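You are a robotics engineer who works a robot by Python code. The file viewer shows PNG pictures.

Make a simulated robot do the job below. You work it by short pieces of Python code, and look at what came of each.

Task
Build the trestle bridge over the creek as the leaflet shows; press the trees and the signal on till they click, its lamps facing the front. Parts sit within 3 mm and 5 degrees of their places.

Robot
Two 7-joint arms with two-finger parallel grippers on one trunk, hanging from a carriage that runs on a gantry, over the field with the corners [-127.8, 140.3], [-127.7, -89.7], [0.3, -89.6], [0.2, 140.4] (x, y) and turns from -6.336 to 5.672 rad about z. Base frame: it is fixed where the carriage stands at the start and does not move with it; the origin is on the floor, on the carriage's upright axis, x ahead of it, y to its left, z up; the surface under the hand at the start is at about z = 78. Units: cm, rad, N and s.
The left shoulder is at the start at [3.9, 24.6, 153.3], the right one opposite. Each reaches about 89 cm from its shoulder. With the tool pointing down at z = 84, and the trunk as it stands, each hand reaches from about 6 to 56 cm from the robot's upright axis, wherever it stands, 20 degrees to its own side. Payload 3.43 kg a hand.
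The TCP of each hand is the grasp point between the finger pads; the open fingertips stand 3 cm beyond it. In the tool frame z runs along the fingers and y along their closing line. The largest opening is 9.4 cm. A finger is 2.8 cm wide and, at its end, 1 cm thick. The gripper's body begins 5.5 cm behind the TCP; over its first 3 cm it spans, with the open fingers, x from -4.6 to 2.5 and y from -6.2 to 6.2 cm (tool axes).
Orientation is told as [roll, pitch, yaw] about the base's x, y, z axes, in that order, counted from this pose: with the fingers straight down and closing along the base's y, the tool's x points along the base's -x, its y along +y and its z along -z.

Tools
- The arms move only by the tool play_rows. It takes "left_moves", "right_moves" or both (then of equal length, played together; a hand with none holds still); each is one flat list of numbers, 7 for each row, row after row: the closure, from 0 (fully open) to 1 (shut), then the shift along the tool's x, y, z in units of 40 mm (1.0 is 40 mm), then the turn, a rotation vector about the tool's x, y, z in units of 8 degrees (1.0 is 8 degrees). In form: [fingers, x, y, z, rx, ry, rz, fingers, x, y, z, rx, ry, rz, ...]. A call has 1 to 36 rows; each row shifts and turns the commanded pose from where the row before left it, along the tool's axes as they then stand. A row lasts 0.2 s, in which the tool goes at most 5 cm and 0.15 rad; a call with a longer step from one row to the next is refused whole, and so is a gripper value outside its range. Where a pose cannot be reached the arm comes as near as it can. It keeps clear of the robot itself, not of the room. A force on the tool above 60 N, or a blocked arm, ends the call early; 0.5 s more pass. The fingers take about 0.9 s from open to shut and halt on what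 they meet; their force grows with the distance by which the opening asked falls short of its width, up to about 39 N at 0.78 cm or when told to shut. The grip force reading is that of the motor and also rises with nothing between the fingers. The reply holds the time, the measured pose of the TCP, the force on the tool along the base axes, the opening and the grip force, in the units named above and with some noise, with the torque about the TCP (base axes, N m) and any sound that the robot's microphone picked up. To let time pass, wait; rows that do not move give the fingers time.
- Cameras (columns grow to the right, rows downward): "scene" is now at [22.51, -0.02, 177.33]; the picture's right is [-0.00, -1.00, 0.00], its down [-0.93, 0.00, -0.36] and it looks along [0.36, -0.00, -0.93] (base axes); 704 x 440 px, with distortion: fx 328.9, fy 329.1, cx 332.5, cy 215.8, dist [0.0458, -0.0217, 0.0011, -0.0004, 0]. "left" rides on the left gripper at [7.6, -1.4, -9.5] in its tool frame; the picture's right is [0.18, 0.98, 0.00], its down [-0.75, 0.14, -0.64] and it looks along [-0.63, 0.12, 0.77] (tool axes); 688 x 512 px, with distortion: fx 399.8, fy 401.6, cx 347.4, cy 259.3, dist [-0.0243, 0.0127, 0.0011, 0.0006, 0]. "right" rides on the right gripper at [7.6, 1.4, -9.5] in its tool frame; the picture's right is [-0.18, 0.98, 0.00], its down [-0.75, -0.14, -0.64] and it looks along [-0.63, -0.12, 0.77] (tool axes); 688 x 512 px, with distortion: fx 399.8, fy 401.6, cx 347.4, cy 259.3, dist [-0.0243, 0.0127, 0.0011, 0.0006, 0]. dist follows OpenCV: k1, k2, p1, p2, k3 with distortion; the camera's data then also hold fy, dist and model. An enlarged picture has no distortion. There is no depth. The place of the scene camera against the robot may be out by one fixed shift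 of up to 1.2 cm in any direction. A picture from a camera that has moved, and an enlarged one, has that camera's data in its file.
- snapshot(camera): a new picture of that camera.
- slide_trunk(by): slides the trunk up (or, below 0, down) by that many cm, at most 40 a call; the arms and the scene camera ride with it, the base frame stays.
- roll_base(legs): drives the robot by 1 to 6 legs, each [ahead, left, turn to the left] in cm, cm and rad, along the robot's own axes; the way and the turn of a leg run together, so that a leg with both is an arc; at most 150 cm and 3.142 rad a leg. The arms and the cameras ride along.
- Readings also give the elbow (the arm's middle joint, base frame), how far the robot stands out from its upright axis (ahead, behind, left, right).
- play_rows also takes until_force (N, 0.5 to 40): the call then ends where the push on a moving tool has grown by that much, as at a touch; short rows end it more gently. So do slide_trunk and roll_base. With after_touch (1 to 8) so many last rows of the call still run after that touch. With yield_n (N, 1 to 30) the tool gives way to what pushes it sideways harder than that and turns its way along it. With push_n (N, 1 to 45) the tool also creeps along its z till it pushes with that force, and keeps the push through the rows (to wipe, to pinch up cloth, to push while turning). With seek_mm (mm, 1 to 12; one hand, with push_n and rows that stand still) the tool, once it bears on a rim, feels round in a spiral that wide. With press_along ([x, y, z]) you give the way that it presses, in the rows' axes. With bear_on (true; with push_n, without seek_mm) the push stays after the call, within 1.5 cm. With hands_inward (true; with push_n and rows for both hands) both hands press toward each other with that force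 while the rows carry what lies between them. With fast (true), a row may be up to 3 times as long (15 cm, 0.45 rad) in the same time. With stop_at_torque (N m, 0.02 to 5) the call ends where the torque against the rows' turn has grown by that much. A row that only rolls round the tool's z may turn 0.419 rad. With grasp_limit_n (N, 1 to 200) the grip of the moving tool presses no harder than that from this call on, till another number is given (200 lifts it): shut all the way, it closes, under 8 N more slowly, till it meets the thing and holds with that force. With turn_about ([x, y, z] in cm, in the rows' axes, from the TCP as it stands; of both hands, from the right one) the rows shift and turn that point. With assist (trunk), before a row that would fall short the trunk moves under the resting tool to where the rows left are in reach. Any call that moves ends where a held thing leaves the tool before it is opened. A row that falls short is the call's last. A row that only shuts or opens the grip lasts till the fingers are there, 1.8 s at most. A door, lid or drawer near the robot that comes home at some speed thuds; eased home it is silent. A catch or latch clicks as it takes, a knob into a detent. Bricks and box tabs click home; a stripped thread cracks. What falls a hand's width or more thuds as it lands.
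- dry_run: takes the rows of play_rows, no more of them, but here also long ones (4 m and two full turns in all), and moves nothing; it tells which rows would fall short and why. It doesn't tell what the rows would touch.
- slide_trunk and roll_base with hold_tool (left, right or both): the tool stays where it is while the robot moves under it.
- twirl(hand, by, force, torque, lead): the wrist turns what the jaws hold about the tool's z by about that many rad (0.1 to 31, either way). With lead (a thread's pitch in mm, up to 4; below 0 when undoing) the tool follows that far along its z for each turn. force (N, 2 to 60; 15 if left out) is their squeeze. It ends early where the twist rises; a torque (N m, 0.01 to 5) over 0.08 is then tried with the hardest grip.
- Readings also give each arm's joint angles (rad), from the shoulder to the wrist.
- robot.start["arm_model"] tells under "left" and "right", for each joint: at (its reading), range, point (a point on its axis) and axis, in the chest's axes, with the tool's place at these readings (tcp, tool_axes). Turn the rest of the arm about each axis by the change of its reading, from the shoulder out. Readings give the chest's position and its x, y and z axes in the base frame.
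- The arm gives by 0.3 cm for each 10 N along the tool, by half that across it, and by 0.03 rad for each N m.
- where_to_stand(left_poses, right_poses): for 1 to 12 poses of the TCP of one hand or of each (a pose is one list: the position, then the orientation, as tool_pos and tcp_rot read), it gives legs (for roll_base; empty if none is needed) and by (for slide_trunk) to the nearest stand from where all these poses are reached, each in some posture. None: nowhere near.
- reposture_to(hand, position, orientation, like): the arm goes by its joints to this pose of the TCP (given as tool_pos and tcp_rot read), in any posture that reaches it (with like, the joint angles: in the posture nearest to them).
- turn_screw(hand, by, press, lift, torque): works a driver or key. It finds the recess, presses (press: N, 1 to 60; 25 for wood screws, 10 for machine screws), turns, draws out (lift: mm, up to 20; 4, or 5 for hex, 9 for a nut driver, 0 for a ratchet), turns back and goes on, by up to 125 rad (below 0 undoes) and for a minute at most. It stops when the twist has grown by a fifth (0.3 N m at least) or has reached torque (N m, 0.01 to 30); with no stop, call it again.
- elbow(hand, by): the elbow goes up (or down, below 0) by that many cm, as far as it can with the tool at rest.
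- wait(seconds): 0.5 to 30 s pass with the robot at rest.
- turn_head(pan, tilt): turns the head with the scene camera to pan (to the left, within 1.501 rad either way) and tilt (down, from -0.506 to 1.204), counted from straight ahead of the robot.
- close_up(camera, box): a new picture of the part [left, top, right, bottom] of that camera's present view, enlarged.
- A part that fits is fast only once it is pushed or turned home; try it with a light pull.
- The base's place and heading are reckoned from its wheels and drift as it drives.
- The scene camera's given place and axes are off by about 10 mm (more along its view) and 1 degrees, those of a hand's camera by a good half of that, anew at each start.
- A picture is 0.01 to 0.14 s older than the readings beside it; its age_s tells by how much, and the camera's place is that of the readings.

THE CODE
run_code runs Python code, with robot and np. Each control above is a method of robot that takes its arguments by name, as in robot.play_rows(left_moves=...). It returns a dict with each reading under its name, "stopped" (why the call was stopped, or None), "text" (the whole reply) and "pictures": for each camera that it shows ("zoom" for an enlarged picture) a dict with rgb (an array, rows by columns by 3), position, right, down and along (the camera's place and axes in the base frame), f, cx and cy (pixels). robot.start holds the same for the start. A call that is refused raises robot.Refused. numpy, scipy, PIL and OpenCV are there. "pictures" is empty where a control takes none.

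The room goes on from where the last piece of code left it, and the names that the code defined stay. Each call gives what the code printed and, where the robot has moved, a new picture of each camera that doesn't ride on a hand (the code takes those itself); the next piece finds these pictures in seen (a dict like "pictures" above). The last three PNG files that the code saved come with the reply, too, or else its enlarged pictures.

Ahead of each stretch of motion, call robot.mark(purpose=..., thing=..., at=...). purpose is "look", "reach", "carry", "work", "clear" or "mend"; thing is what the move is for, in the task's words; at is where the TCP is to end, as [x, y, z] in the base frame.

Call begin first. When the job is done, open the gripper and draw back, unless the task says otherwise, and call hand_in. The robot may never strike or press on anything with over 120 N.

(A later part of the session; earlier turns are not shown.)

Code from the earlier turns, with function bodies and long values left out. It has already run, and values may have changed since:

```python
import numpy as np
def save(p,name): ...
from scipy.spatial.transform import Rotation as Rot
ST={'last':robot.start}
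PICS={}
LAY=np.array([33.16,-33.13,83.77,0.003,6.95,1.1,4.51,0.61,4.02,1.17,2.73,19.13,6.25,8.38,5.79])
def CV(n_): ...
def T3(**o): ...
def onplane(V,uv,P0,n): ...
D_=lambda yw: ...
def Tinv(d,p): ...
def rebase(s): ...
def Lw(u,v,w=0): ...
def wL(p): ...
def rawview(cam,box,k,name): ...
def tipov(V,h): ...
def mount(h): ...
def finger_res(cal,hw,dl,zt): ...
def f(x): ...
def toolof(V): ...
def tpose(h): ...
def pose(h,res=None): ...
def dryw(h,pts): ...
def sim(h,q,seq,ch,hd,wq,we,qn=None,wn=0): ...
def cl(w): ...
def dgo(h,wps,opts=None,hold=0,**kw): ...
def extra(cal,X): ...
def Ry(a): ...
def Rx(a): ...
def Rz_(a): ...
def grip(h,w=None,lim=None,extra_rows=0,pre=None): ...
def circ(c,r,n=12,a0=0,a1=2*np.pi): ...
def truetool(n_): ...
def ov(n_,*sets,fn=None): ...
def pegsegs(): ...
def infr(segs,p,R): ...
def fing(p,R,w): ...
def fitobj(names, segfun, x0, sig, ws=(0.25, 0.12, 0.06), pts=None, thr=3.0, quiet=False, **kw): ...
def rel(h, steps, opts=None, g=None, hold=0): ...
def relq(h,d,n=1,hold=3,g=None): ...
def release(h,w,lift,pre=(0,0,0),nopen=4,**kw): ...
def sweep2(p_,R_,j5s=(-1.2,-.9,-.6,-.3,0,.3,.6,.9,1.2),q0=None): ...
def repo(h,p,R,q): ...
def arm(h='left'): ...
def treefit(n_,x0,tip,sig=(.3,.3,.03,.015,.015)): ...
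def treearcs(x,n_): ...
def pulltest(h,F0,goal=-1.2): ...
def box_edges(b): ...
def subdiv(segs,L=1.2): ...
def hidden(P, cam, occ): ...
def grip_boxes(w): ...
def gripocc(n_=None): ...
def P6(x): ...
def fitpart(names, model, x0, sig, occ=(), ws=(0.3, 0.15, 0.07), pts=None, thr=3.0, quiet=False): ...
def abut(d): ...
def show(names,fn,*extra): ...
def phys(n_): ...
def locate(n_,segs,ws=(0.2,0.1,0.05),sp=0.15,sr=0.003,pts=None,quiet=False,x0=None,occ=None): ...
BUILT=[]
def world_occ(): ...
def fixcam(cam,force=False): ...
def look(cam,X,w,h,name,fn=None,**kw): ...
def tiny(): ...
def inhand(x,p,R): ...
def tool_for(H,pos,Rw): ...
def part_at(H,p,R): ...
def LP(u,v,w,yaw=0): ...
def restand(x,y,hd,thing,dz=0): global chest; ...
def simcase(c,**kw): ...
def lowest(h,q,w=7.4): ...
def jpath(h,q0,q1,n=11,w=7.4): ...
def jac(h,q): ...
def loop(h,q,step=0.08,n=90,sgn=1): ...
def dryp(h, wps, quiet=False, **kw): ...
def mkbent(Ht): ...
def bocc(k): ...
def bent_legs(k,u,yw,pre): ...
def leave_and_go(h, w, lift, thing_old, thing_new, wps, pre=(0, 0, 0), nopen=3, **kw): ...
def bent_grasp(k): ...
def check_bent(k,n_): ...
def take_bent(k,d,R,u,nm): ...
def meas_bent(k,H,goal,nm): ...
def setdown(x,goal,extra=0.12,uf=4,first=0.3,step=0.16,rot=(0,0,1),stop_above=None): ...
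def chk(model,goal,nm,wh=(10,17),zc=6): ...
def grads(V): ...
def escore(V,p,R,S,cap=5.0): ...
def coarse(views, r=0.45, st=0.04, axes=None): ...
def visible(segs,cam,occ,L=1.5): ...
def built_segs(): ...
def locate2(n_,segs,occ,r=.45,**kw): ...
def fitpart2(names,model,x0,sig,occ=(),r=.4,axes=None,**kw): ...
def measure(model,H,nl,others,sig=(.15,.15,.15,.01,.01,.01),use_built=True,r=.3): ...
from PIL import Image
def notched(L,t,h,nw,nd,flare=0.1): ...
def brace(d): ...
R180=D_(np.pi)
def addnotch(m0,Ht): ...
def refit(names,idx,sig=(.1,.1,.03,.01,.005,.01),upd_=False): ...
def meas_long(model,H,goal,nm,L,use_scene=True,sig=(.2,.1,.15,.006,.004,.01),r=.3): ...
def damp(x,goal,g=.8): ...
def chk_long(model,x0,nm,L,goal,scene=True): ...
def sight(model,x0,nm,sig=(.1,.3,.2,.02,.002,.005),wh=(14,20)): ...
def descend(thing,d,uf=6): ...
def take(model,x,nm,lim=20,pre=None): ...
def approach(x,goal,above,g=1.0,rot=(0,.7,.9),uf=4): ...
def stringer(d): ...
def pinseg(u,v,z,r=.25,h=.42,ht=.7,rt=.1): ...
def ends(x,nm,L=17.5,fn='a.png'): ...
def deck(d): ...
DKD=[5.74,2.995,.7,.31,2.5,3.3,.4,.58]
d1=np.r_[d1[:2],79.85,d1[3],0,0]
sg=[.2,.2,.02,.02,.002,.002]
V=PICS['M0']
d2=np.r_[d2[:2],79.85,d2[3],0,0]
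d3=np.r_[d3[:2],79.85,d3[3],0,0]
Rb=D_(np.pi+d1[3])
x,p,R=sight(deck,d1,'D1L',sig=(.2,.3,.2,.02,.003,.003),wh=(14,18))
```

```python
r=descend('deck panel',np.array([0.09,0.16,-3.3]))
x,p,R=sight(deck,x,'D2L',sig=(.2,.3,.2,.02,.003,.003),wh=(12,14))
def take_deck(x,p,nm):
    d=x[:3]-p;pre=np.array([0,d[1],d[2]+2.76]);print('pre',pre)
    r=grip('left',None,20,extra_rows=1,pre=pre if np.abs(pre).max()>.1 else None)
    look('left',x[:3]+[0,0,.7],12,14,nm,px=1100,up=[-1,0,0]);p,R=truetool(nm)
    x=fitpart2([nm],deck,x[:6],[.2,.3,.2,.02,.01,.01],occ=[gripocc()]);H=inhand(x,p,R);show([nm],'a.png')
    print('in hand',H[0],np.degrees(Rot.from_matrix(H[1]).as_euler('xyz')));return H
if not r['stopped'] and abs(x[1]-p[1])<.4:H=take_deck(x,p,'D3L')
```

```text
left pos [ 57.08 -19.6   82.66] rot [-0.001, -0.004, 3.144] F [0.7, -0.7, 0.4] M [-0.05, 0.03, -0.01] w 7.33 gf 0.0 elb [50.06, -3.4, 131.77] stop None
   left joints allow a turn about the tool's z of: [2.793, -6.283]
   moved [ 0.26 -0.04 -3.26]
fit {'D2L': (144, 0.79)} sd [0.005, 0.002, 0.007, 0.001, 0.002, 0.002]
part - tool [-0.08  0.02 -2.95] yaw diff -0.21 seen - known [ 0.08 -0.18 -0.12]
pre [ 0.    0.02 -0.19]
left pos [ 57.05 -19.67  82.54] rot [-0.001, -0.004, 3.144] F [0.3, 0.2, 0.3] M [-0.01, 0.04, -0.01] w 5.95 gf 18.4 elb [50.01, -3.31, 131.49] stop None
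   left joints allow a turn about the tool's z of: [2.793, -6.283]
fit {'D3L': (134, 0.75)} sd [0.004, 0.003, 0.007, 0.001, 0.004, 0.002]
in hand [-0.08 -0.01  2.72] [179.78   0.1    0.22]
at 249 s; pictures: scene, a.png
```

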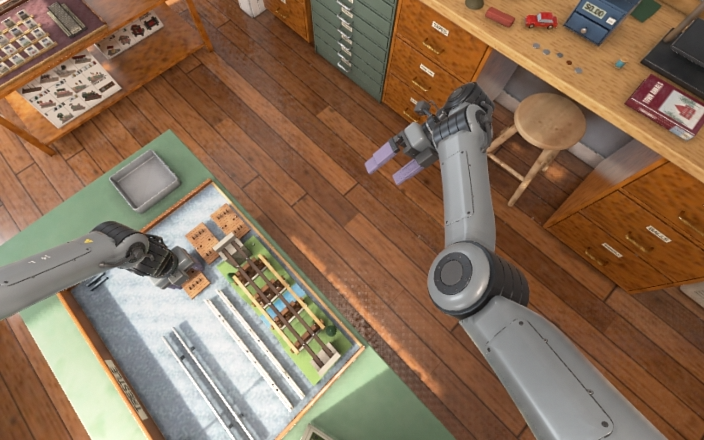

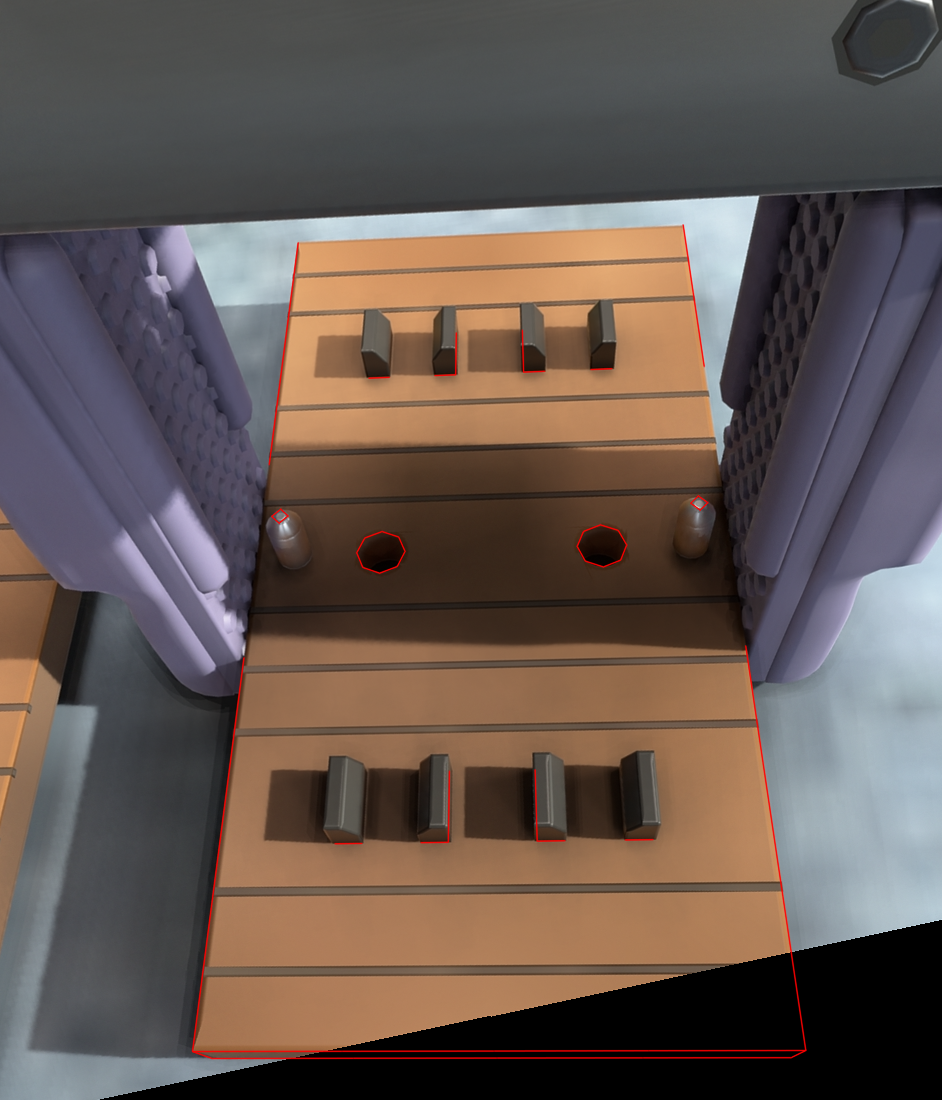

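```python
def meas_deck(H,goal,nm,r=.3):
    p,R=pose('left');c=part_at(H,p,R)[:3]
    look('left',c+[0,0,-1],19,19,nm+'L',px=1300,up=[-1,0,0]);look('right',c+[0,0,-.5],18,7,nm+'R',px=1700);look('scene',c,10,18,nm+'S',px=1100)
    x,p,R=measure(deck,H,nm+'L',[nm+'R'],sig=(.2,.15,.15,.006,.004,.01),r=r)
    print('  off goal',x[:3]-goal[:3],np.degrees(x[3:6]-goal[3:6]))
    show([nm+'L'],'a.png');show([nm+'R'],'b.png');return x
goal=LP(-11.66,-0.05,9.6,0)
pt,Rt=tool_for(H,Lw(-11.45,0.05,12.0),Rz_(LAY[3]));p,R=pose('left')
robot.mark(purpose='carry',thing='deck panel',at=(pt-[0.2,0,2.4]).tolist())
r=dgo('left',[(p+[-.3,0,6],R,1),((42,-21.5,98),Rt,1),(pt+[1.0,.5,2.0],Rt,1),(pt,Rt,1)],hold=2,blend=4)
x=meas_deck(H,goal,'D4')
```

```text
left pos [ 21.88 -32.98  97.98] rot [-0.001, -0.004, 3.144] F [-0.1, -0.2, -0.5] M [-0.01, 0.01, -0.01] w 5.95 gf 19.6 elb [47.06, -21.77, 133.11] stop None
   left joints allow a turn about the tool's z of: [4.189, -2.094]
locate fix_right shift [0.01 0.02 0.01] rot [ 0.01  0.   -0.01] 314 in1 0.78
locate fix_scene shift [ 0.01  0.   -0.01] rot [ 0.   -0.01  0.01] 136 in1 0.95
locate D4L shift [-0.   -0.11 -0.03] rot [-0.06 -0.01  0.02] 18 in1 1.00
fit {'D4L': (125, 0.58), 'D4R': (114, 0.44)} sd [0.005, 0.003, 0.004, 0.001, 0.001, 0.001]
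  predicted [-11.57  -0.06  11.82] [-0.03 -0.32  0.03]  fitted [-11.53  -0.06  11.85] [-0.03 -0.5   0.34]
  off goal [ 0.13 -0.01  2.25] [-0.03 -0.5   0.34]
at 253 s; pictures: scene, a.png, b.png
```

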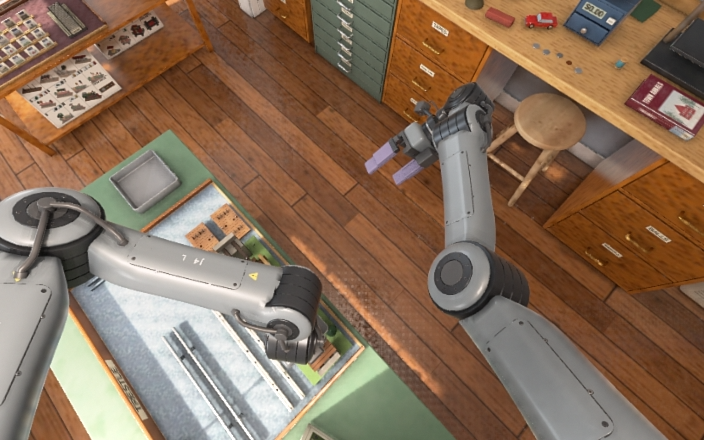

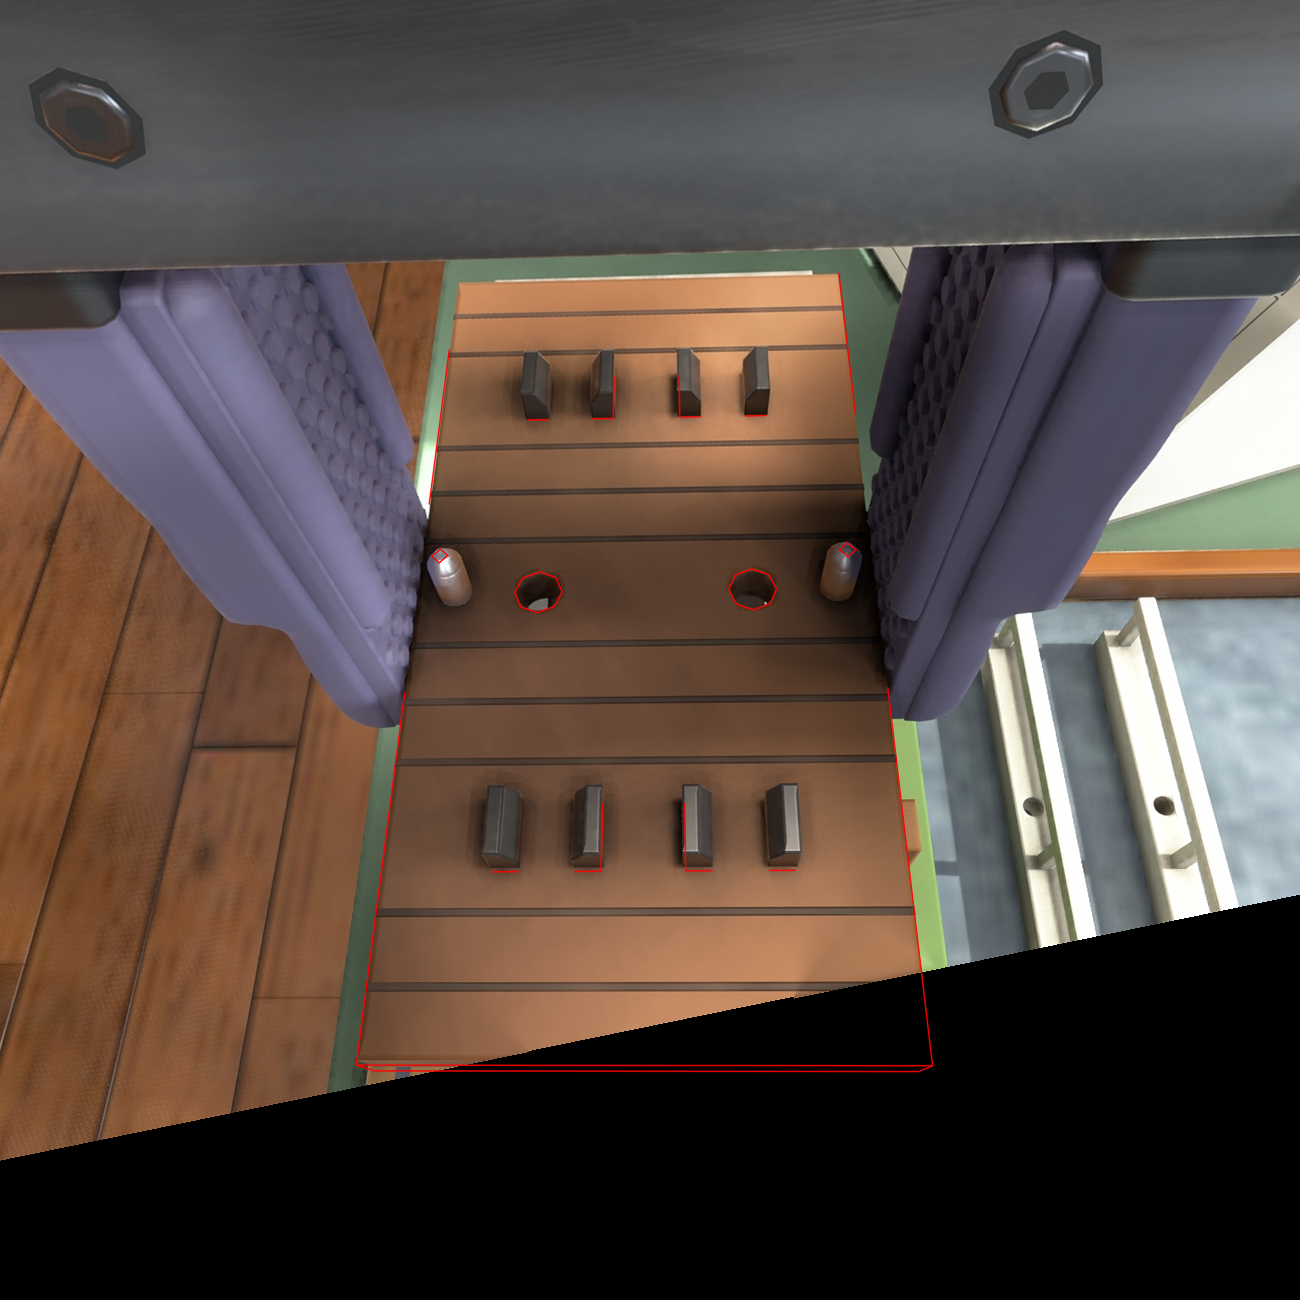

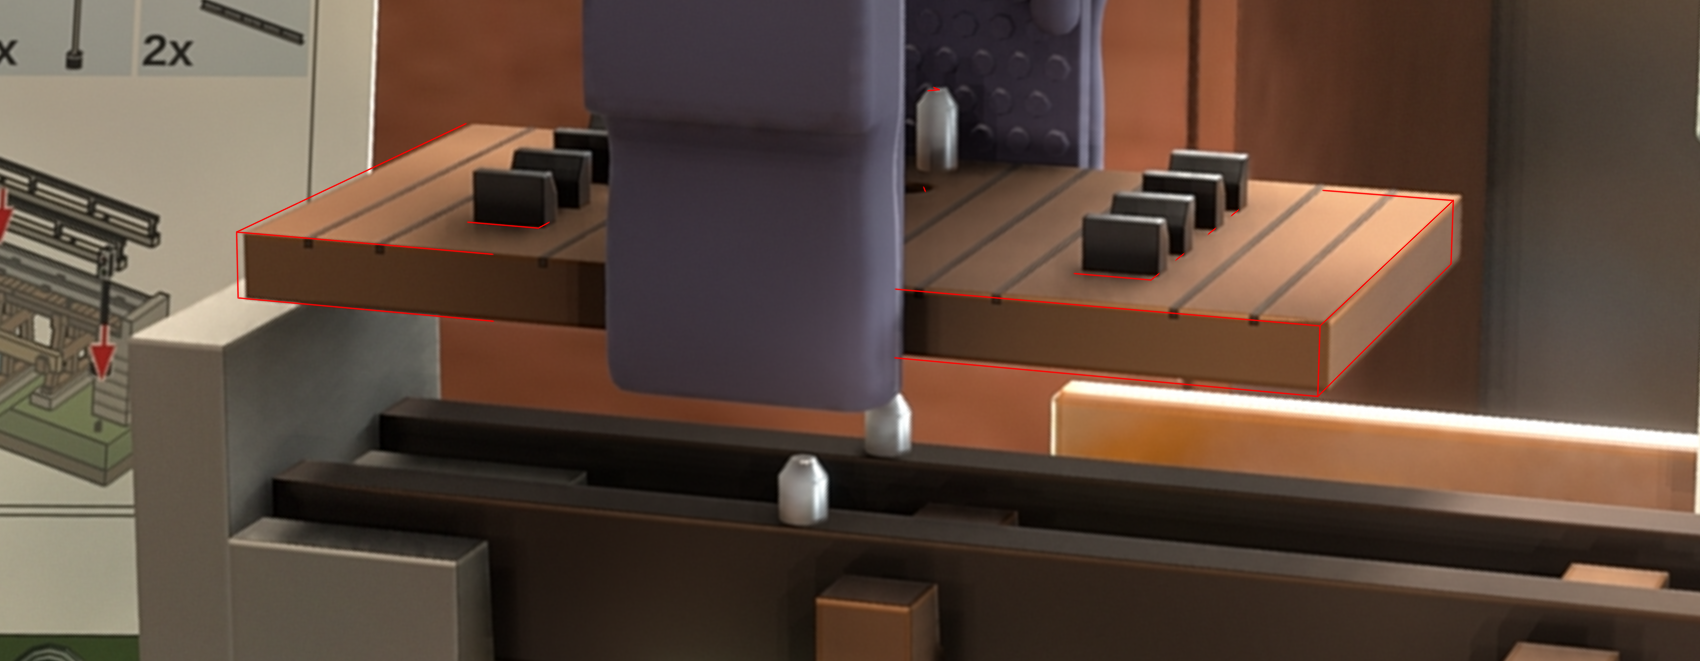

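```python
def go_occ():
    p,R=pose('left');return [(p,R,grip_boxes(ST['last']['left_grip_width']),-.1)]
x=fitpart2(['D4R','D4S'],deck,x,(.2,.15,.15,.006,.004,.01),occ=world_occ()+go_occ(),r=.2);print(x[:3]-goal[:3],np.degrees(x[3:6]-goal[3:6]))
show(['D4S'],'a.png');show(['D4R'],'b.png')
xr=fitpart2(['D4R'],deck,x,(.2,.15,.15,.006,.004,.01),occ=world_occ()+go_occ(),r=.2);print(xr[:3]-goal[:3],np.degrees(xr[3:6]-goal[3:6]))
```

```text
fit {'D4R': (130, 0.85), 'D4S': (46, 0.8)} sd [0.004, 0.008, 0.003, 0.001, 0.001, 0.0]
[ 0.22 -0.03  2.28] [ 0.05 -0.48  0.05]
fit {'D4R': (130, 0.83)} sd [0.009, 0.028, 0.007, 0.001, 0.001, 0.0]
[ 0.22 -0.04  2.28] [ 0.   -0.47  0.04]
at 253 s; pictures: a.png, b.png
```

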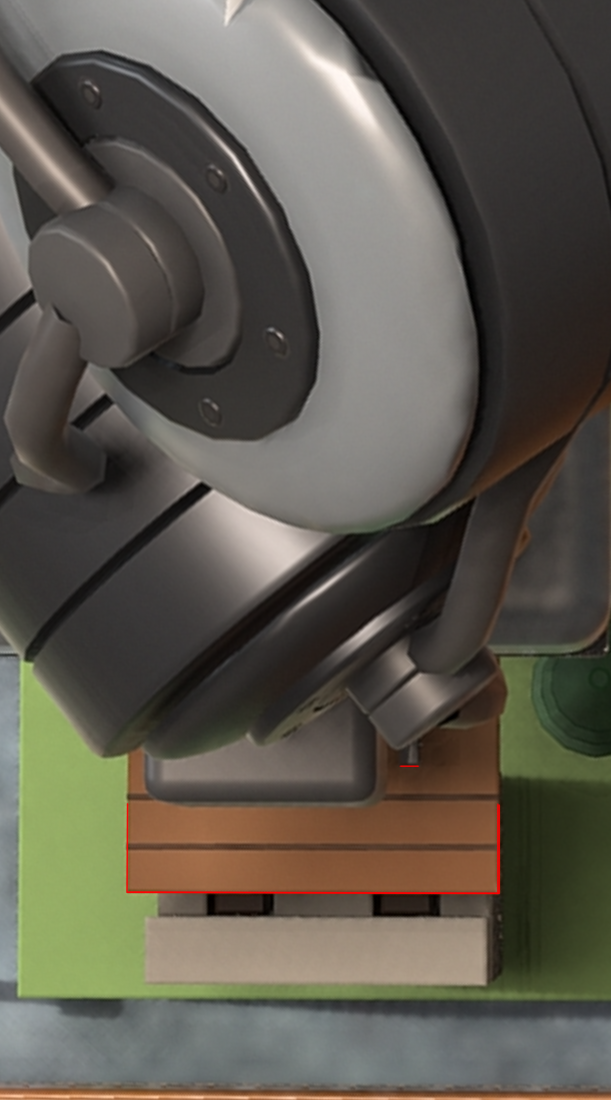

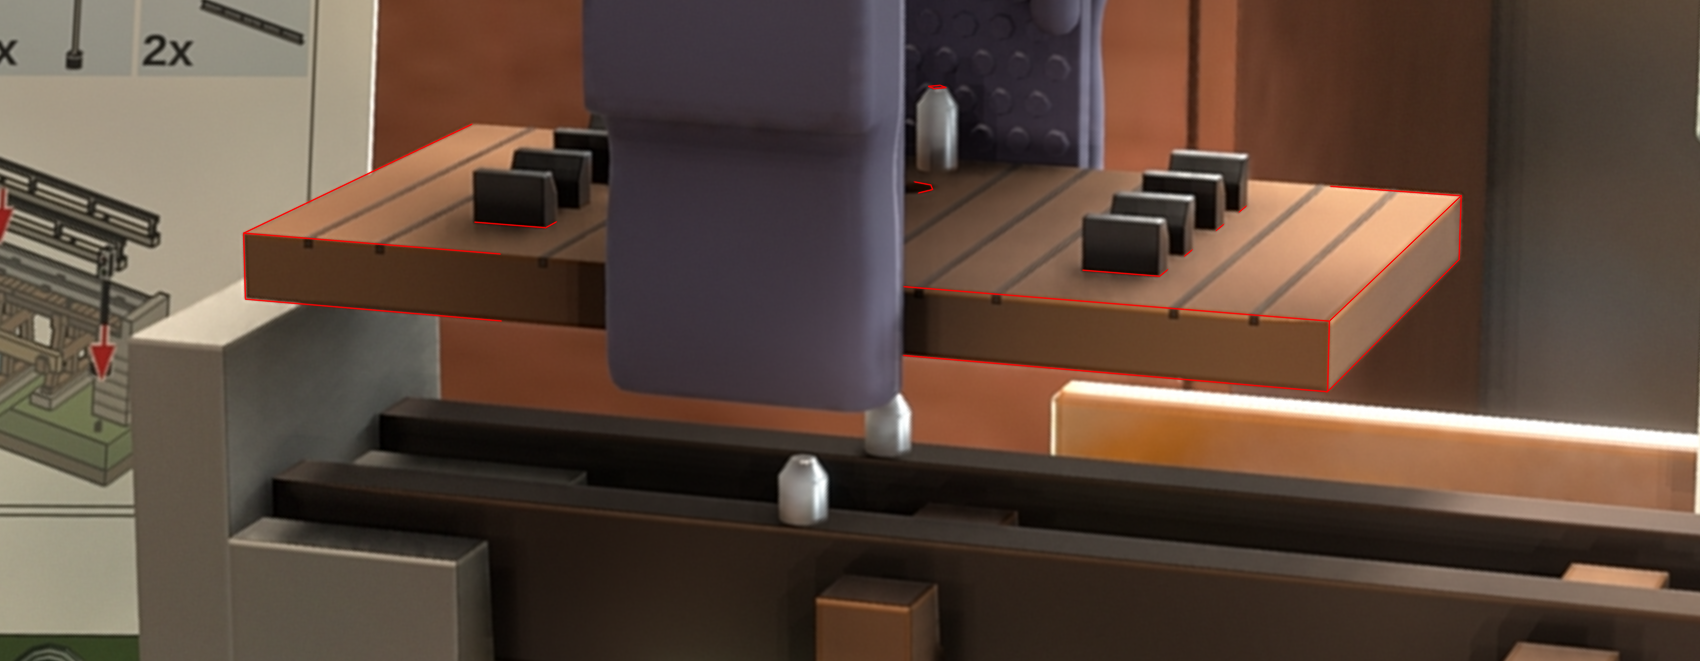

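```python
def meas_deck(x0,goal,nm,r=.25,scene=True):
    c=x0[:3];look('right',c+[0,0,-.3],18,7,nm+'R',px=1700);nms=[nm+'R']
    if scene:look('scene',c,10,18,nm+'S',px=1100);nms.append(nm+'S')
    x=fitpart2(nms,deck,x0[:6],(.2,.15,.15,.006,.004,.01),occ=world_occ()+go_occ(),r=r,axes=[[1,0,0],[0,0,1]])
    print('  off goal',x[:3]-goal[:3],np.degrees(x[3:6]-goal[3:6]));show([nm+'R'],'b.png')
    if scene:show([nm+'S'],'a.png')
    return x
def moved(x,p0,R0):return part_at(inhand(x,p0,R0),*pose('left'))
p0,R0=pose('left');r=approach(x,goal,0.9,g=.8,rot=(.5,0,.7))
x=meas_deck(moved(x,p0,R0),goal,'D5')
```

```text
correct [-0.18  0.02] down 1.38 turn [ 0.24 -0.   -0.03]
left pos [ 21.81 -32.94  96.77] rot [-0.006, 0.002, 3.142] F [-0.4, -0.2, 0.3] M [-0.02, 0.01, 0.03] w 5.95 gf 19.0 elb [46.61, -21.38, 132.14] stop None
   left joints allow a turn about the tool's z of: [4.014, -2.094]
   moved [-0.08  0.05 -1.3 ]
locate fix_right shift [-0.    0.05 -0.  ] rot [ 0. -0.  0.] 314 in1 0.81
locate fix_scene shift [-0.01 -0.    0.01] rot [ 0.    0.01 -0.  ] 130 in1 0.97
fit {'D5R': (133, 0.82), 'D5S': (46, 0.67)} sd [0.004, 0.008, 0.003, 0.001, 0.001, 0.0]
  off goal [0.13 0.09 0.96] [ 0.02 -0.06 -0.26]
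at 254 s; pictures: scene, b.png, a.png
```

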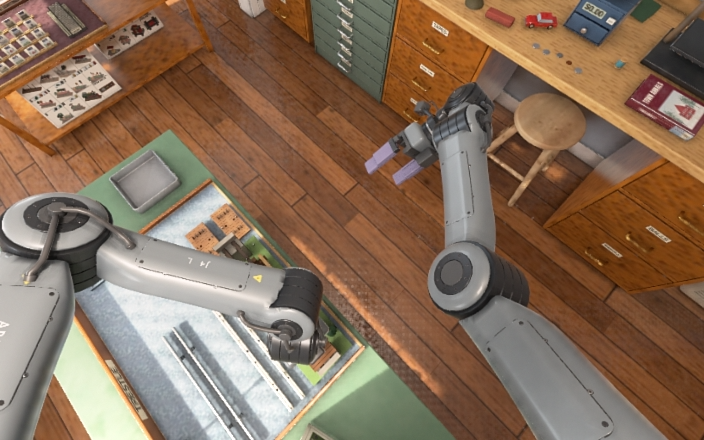

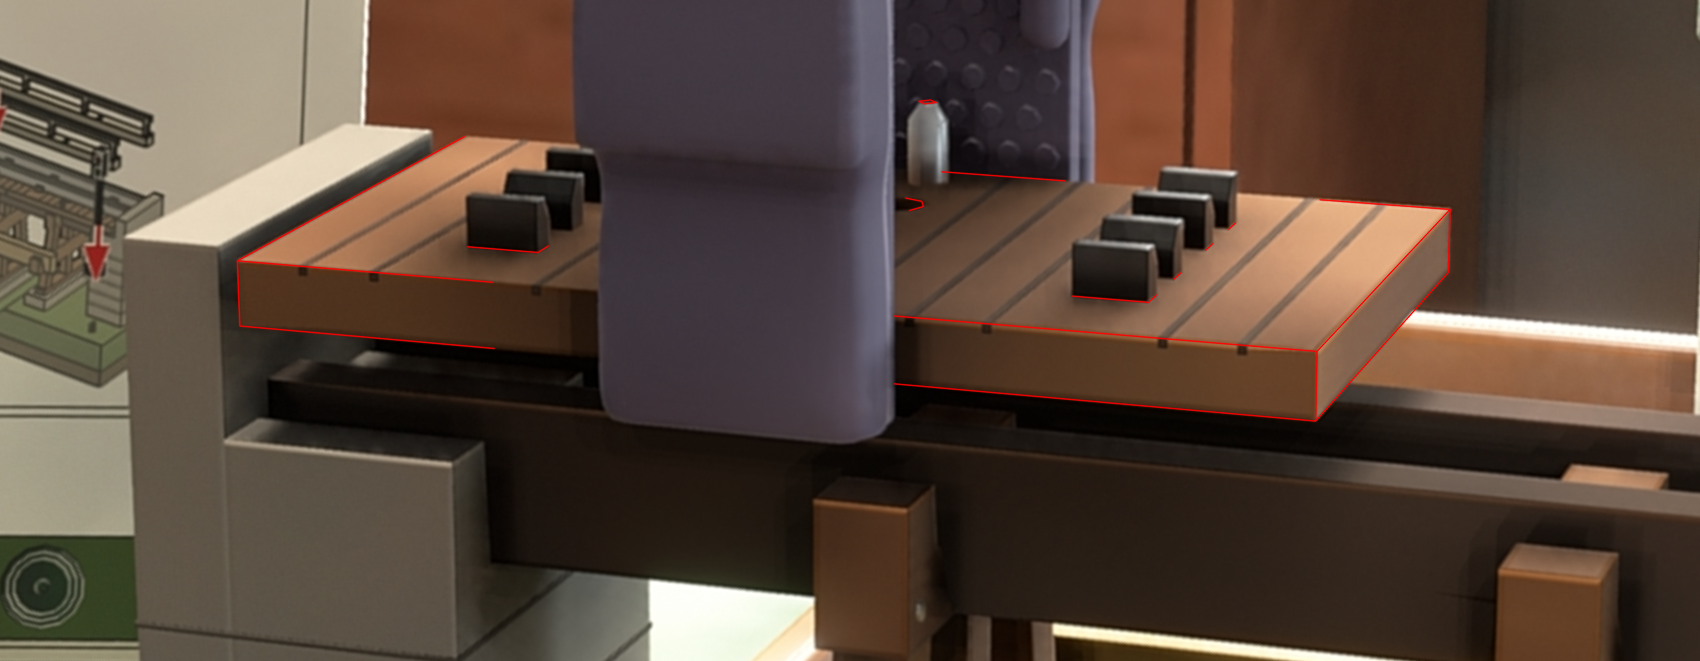

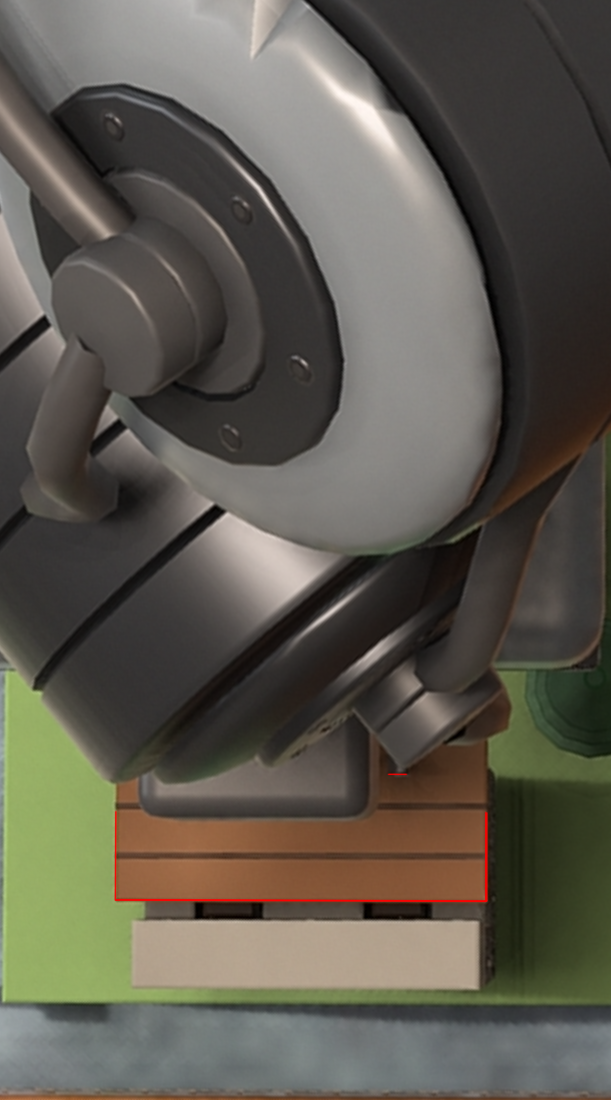

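```python
p0,R0=pose('left');r=setdown(damp(x,goal,.9),goal,uf=4,first=.15,rot=(0,0,0))
x=meas_deck(moved(x,p0,R0),goal,'D6')
```

```text
correct [-0.12 -0.08] down 0.96 turn [ 0.  0. -0.]
left pos [ 21.75 -32.94  95.82] rot [-0.006, 0.001, 3.142] F [-0.5, -0.6, 3.3] M [0.06, 0.07, -0.05] w 5.95 gf 18.8 elb [46.35, -21.56, 131.83] stop None
   left joints allow a turn about the tool's z of: [4.014, -2.269]
   moved [-0.12 -0.16 -0.92]
locate fix_right shift [0.01 0.01 0.01] rot [-0. -0. -0.] 314 in1 0.82
locate fix_scene shift [ 0.01  0.   -0.01] rot [ 0.   -0.01  0.  ] 133 in1 0.93
fit {'D6R': (130, 0.82), 'D6S': (46, 0.54)} sd [0.004, 0.009, 0.004, 0.001, 0.001, 0.0]
  off goal [ 0.04 -0.03  0.03] [-0.1  -0.05 -0.04]
at 256 s; pictures: scene, b.png, a.png
```

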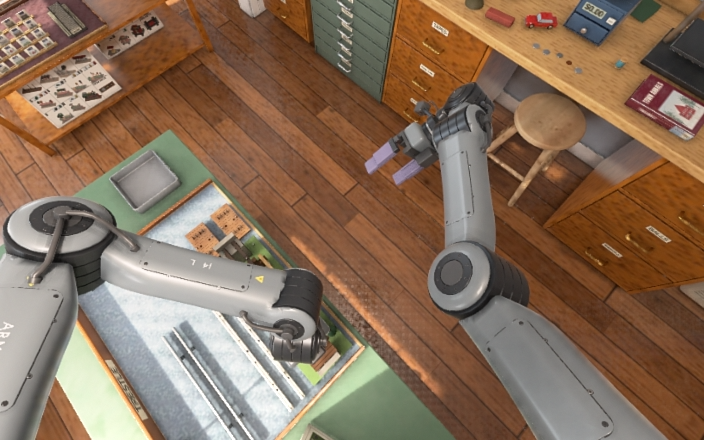

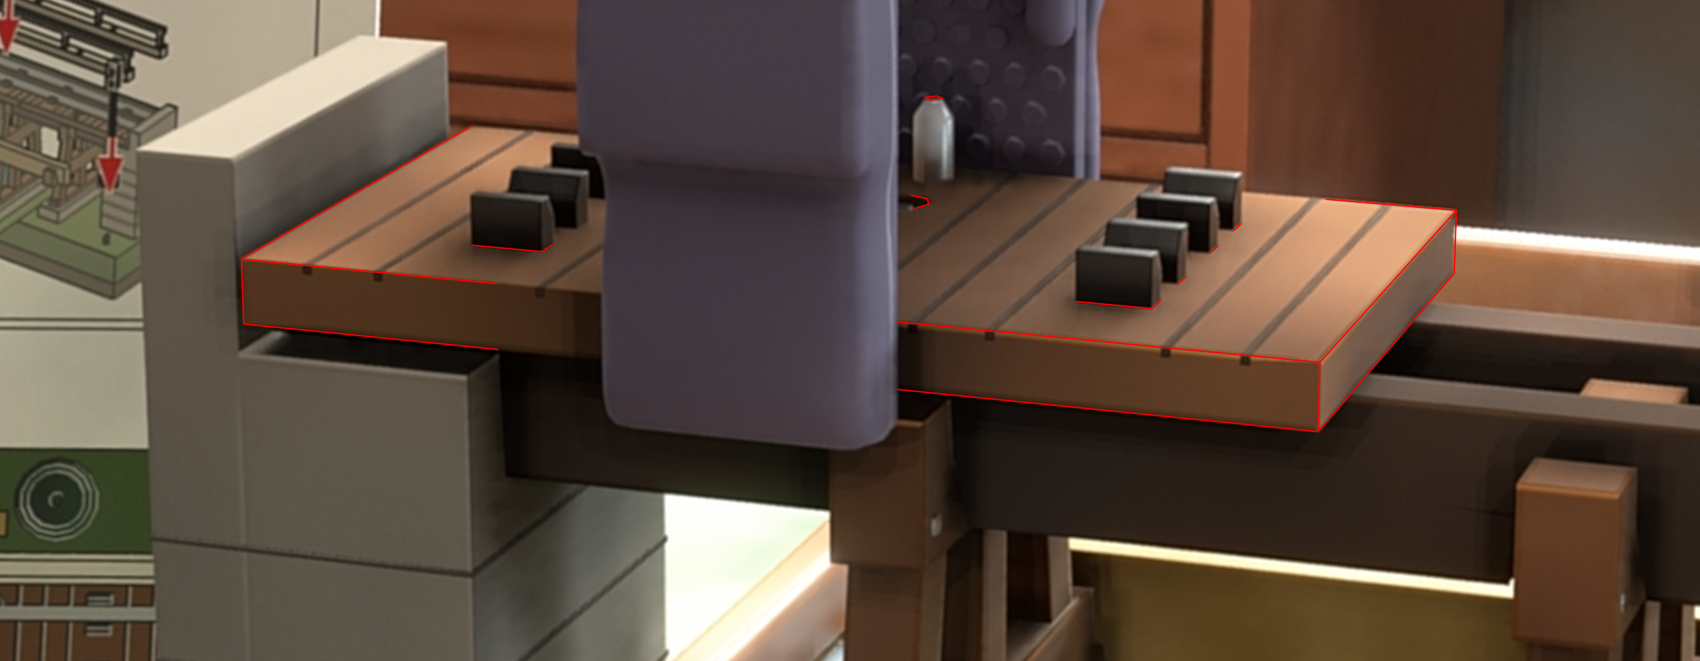

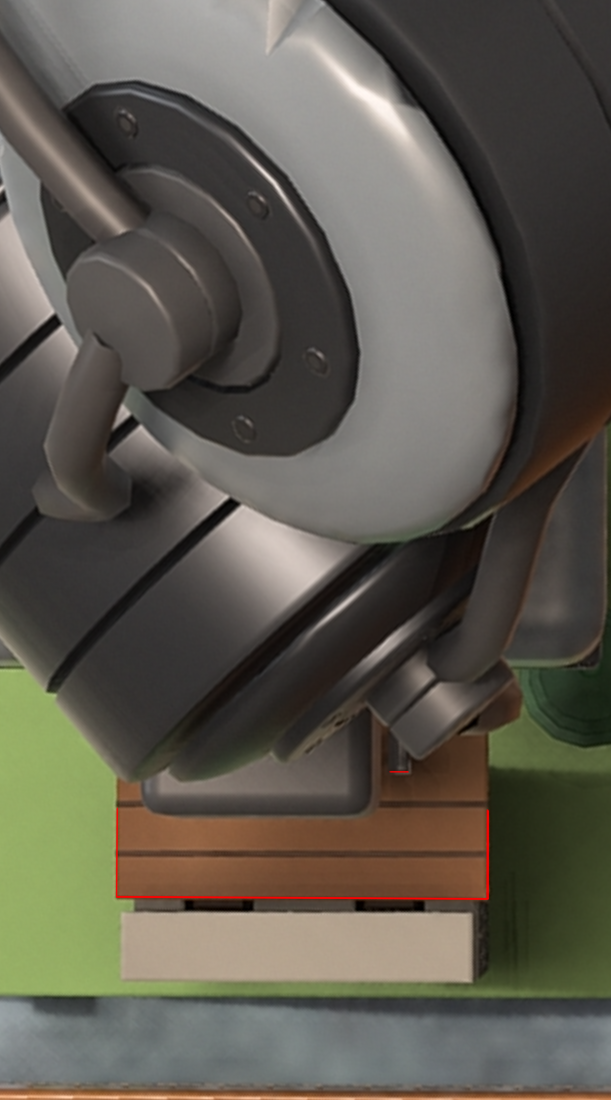

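```python
BUILT.append((np.r_[wL(x[:3])[:2],9.6,x[3]-LAY[3],0,0],deck))
Rb=D_(np.pi+d2[3]);p,R=pose('left')
r=leave_and_go('left',7.3,4.5,'deck panel','deck panel',[((57,-28.6,99.8),R180,cl(7.3)),((d2[0]+.2,d2[1],92),Rb,cl(7.3)),((d2[0]+.2,d2[1],86.3),Rb,cl(7.3))],blend=3,nopen=2)
x,p,R=sight(deck,d2,'D7L',sig=(.2,.3,.2,.02,.003,.003),wh=(14,18))
look('right',Lw(0,0,5),42,18,'RBR',px=2000);look('scene',Lw(0,0,5),16,42,'SBR',px=1800)
refit(['SBR','RBR'],range(8,len(BUILT)),upd_=True)
```

```text
left pos [ 61.66 -28.31  85.82] rot [0.002, -0.003, 3.141] F [-1.0, -0.2, 0.0] M [-0.01, 0.0, 0.0] w 7.26 gf 0.0 elb [50.03, -11.48, 133.1] stop None
   left joints allow a turn about the tool's z of: [2.967, -6.283]
   q [1.157, 0.634, -2.08, 0.993, -0.754, 0.091, -0.328] card clearance 36.2 tool [ 61.63 -28.21  86.01] chest z 146.09
fit {'D7L': (157, 0.85)} sd [0.006, 0.002, 0.011, 0.001, 0.002, 0.001]
part - tool [-0.24  0.17 -6.18] yaw diff -0.21 seen - known [-0.13  0.3  -0.02]
locate fix_scene shift [-0.05 -0.    0.23] rot [ 0.01 -0.03 -0.01] 228 in1 0.92
8 [-0.07  1.35  7.84] [ 0.01 -0.11  0.01] top [-0.07  1.35  9.64]
9 [-0.04 -1.43  7.84] [ 0.08 -0.03  0.02] top [-0.04 -1.43  9.64]
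10 [-11.63  -0.05   9.63] [ 0.28 -0.01  0.03] top [-11.63  -0.05  10.91]
at 261 s; pictures: scene, a.png
```

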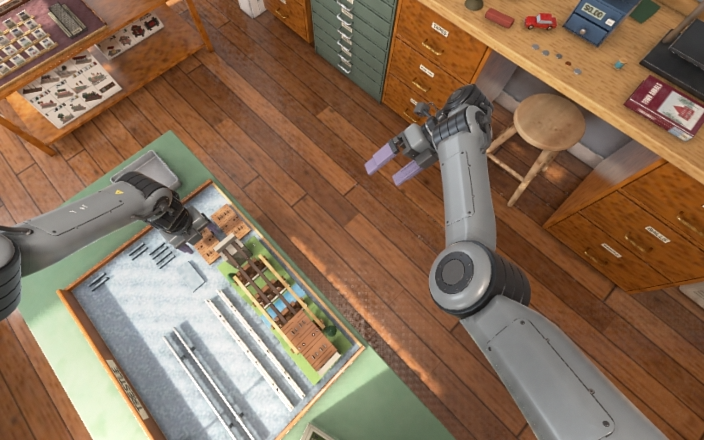

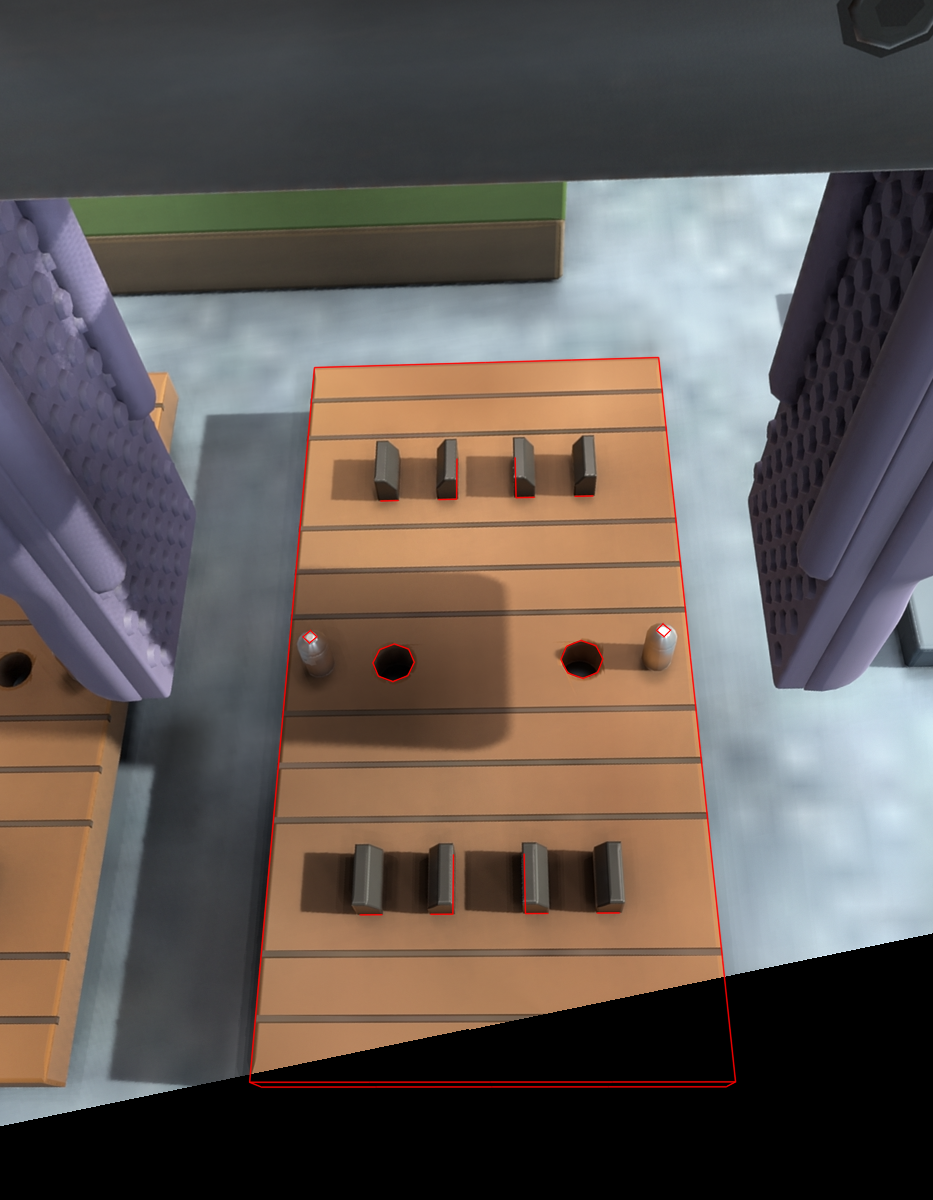

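```python
r=descend('deck panel',np.array([-0.22,0.17,-3.42]))
x,p,R=sight(deck,x,'D8L',sig=(.2,.3,.2,.02,.003,.003),wh=(12,14))
if not r['stopped'] and abs(x[1]-p[1])<.4:
    H=take_deck(x,p,'D9L')
    goal=LP(-0.04,-0.04,9.6,0)
    pt,Rt=tool_for(H,Lw(0.1,0.0,11.6),Rz_(LAY[3]));p,R=pose('left')
    if 5.8<ST['last']['left_grip_width']<6.1:
        robot.mark(purpose='carry',thing='deck panel',at=(pt-[0.1,0,2.0]).tolist())
        r=dgo('left',[(p+[0,0,8],R,1),((60,-28.8,100.3),Rt,1),(pt+[1.5,.2,2.6],Rt,1),(pt,Rt,1)],hold=2,blend=3)
        x=meas_deck(part_at(H,*pose('left')),goal,'D10',r=.35)
```

```text
left pos [ 61.35 -28.11  82.61] rot [0.002, -0.003, 3.141] F [0.1, 0.4, -0.7] M [0.0, -0.01, -0.02] w 7.26 gf 0.0 elb [48.6, -13.35, 130.44] stop None
   left joints allow a turn about the tool's z of: [2.967, -6.283]
   moved [-0.14  0.11 -3.31]
fit {'D8L': (159, 0.81)} sd [0.004, 0.002, 0.007, 0.001, 0.002, 0.001]
part - tool [ 0.01 -0.03 -2.85] yaw diff -0.19 seen - known [ 0.11 -0.09  0.02]
pre [ 0.   -0.03 -0.09]
left pos [ 61.35 -28.12  82.6 ] rot [0.002, -0.003, 3.141] F [-0.8, -0.6, -0.4] M [-0.01, -0.01, 0.0] w 5.96 gf 18.5 elb [48.6, -13.35, 130.44] stop None
   left joints allow a turn about the tool's z of: [2.967, -6.283]
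fit {'D9L': (137, 0.74)} sd [0.005, 0.003, 0.008, 0.001, 0.003, 0.001]
in hand [ 0.03 -0.01  2.82] [-179.67    0.12    0.19]
left pos [ 33.19 -32.99  97.76] rot [0.002, -0.003, 3.139] F [0.1, -0.6, 0.2] M [0.0, 0.0, -0.01] w 5.96 gf 19.0 elb [51.18, -14.21, 137.39] stop None
   left joints allow a turn about the tool's z of: [3.665, -2.618]
fit {'D10R': (104, 0.87), 'D10S': (71, 0.86)} sd [0.002, 0.006, 0.003, 0.001, 0.001, 0.001]
  off goal [0.08 0.02 1.92] [-0.12  0.03  0.01]
at 269 s; pictures: scene, b.png, a.png
```

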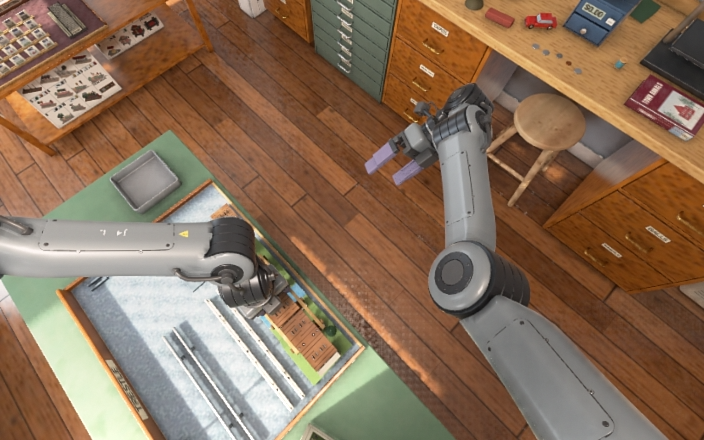

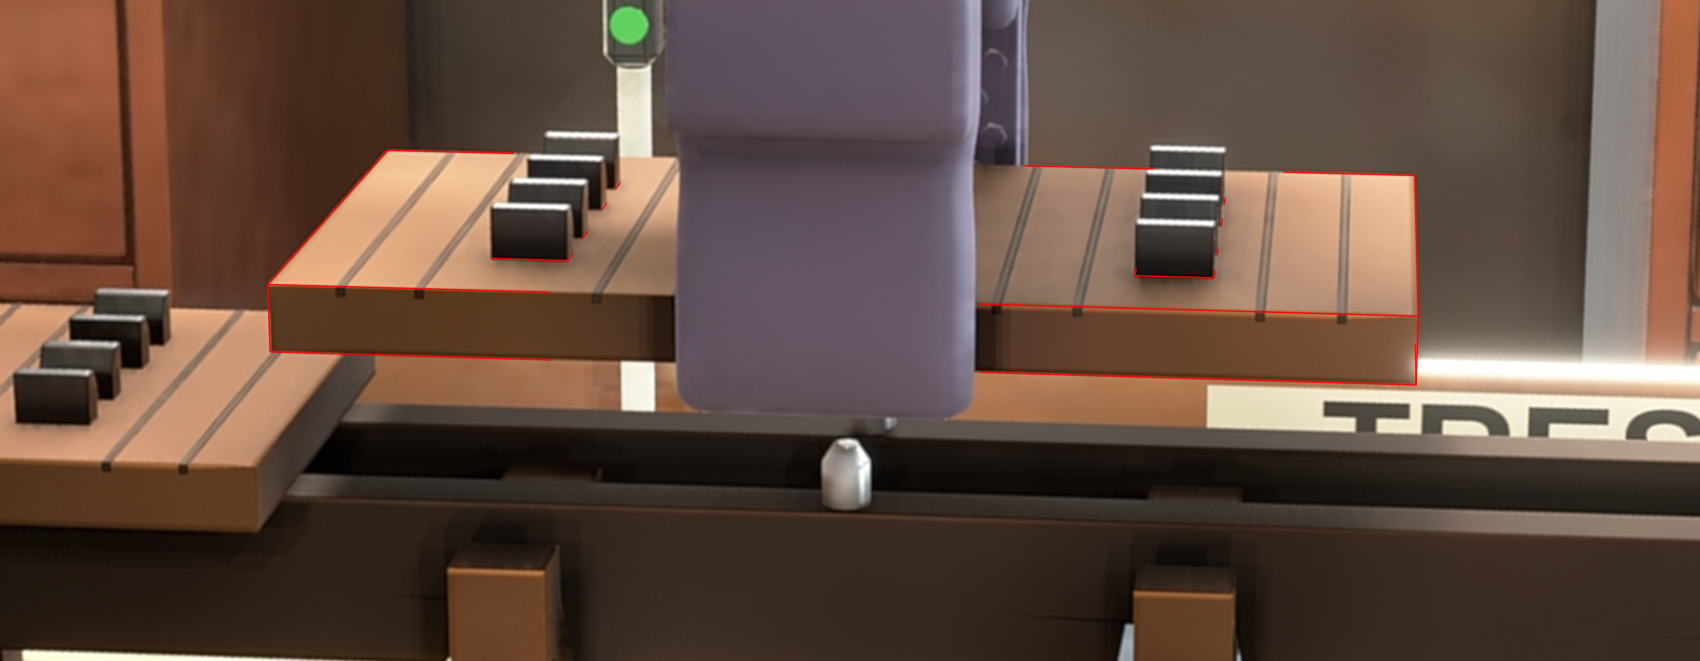

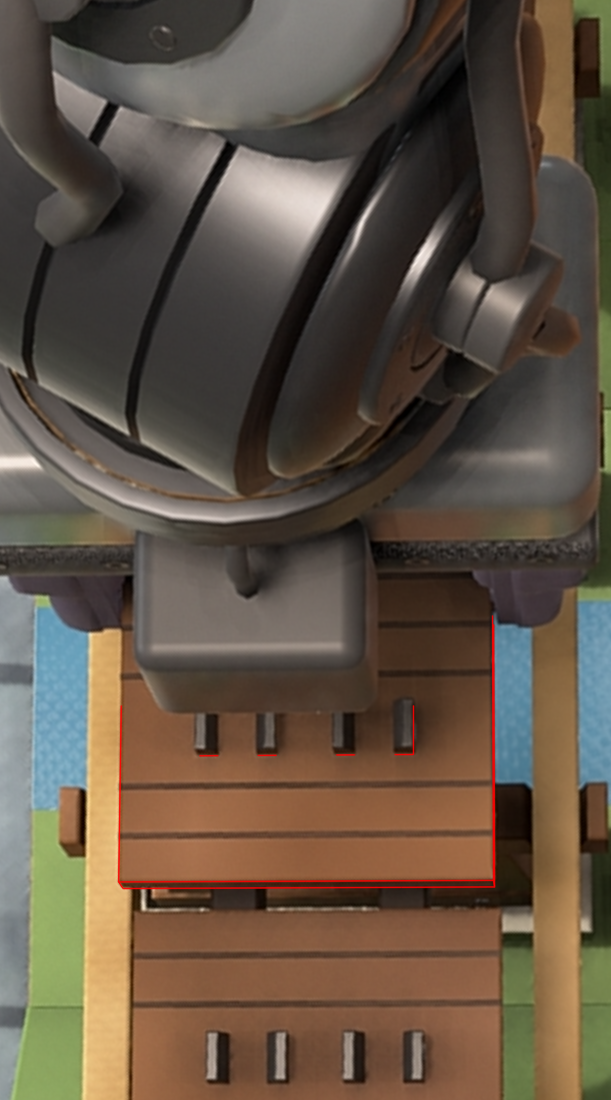

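```python
p0,R0=pose('left');r=approach(x,goal,0.9,g=.4,rot=(0,0,.5))
x=meas_deck(moved(x,p0,R0),goal,'D11')
e=x[:3]-goal[:3]
if not r['stopped'] and np.hypot(*e[:2])<.22:
    p0,R0=pose('left');r=setdown(damp(x,goal,.9),goal,uf=4,first=.12,rot=(0,0,.5))
    x=meas_deck(moved(x,p0,R0),goal,'D12')
```

```text
correct [-0.03 -0.01] down 1.02 turn [-0.   -0.    0.06]
left pos [ 33.19 -33.01  96.84] rot [0.002, -0.003, 3.141] F [-0.2, 1.0, -0.4] M [0.0, -0.03, 0.0] w 5.96 gf 18.5 elb [51.16, -14.37, 136.93] stop None
   left joints allow a turn about the tool's z of: [3.665, -2.618]
   moved [ 0.03 -0.01 -0.88]
fit {'D11R': (115, 0.83), 'D11S': (79, 0.41)} sd [0.003, 0.007, 0.003, 0.001, 0.001, 0.001]
  off goal [ 0.05 -0.04  0.92] [-0.08  0.07 -0.01]
correct [-0.04  0.03] down 0.92 turn [-0.    0.    0.04]
left pos [ 33.3  -32.98  95.86] rot [0.002, -0.003, 3.139] F [-1.1, 0.3, -0.4] M [-0.01, 0.01, -0.01] w 5.96 gf 18.4 elb [50.65, -14.75, 136.15] stop stopped in row 9 (left hand): the force on the tool changed by as much as was asked; the commanded pose now lies on the row's line, as far along as the tool got
   left joints allow a turn about the tool's z of: [3.665, -2.618] | stopped in row 9 (left hand): the force on the tool changed by as much as was asked; the commanded pose now lies on the row's line, as far along as the tool got
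   moved [ 0.01 -0.05 -0.92]
fit {'D12R': (114, 0.86), 'D12S': (80, 0.64)} sd [0.002, 0.006, 0.003, 0.001, 0.001, 0.001]
  off goal [ 0.11 -0.09  0.04] [-0.03  0.05  0.04]
at 272 s; pictures: scene, b.png, a.png
```

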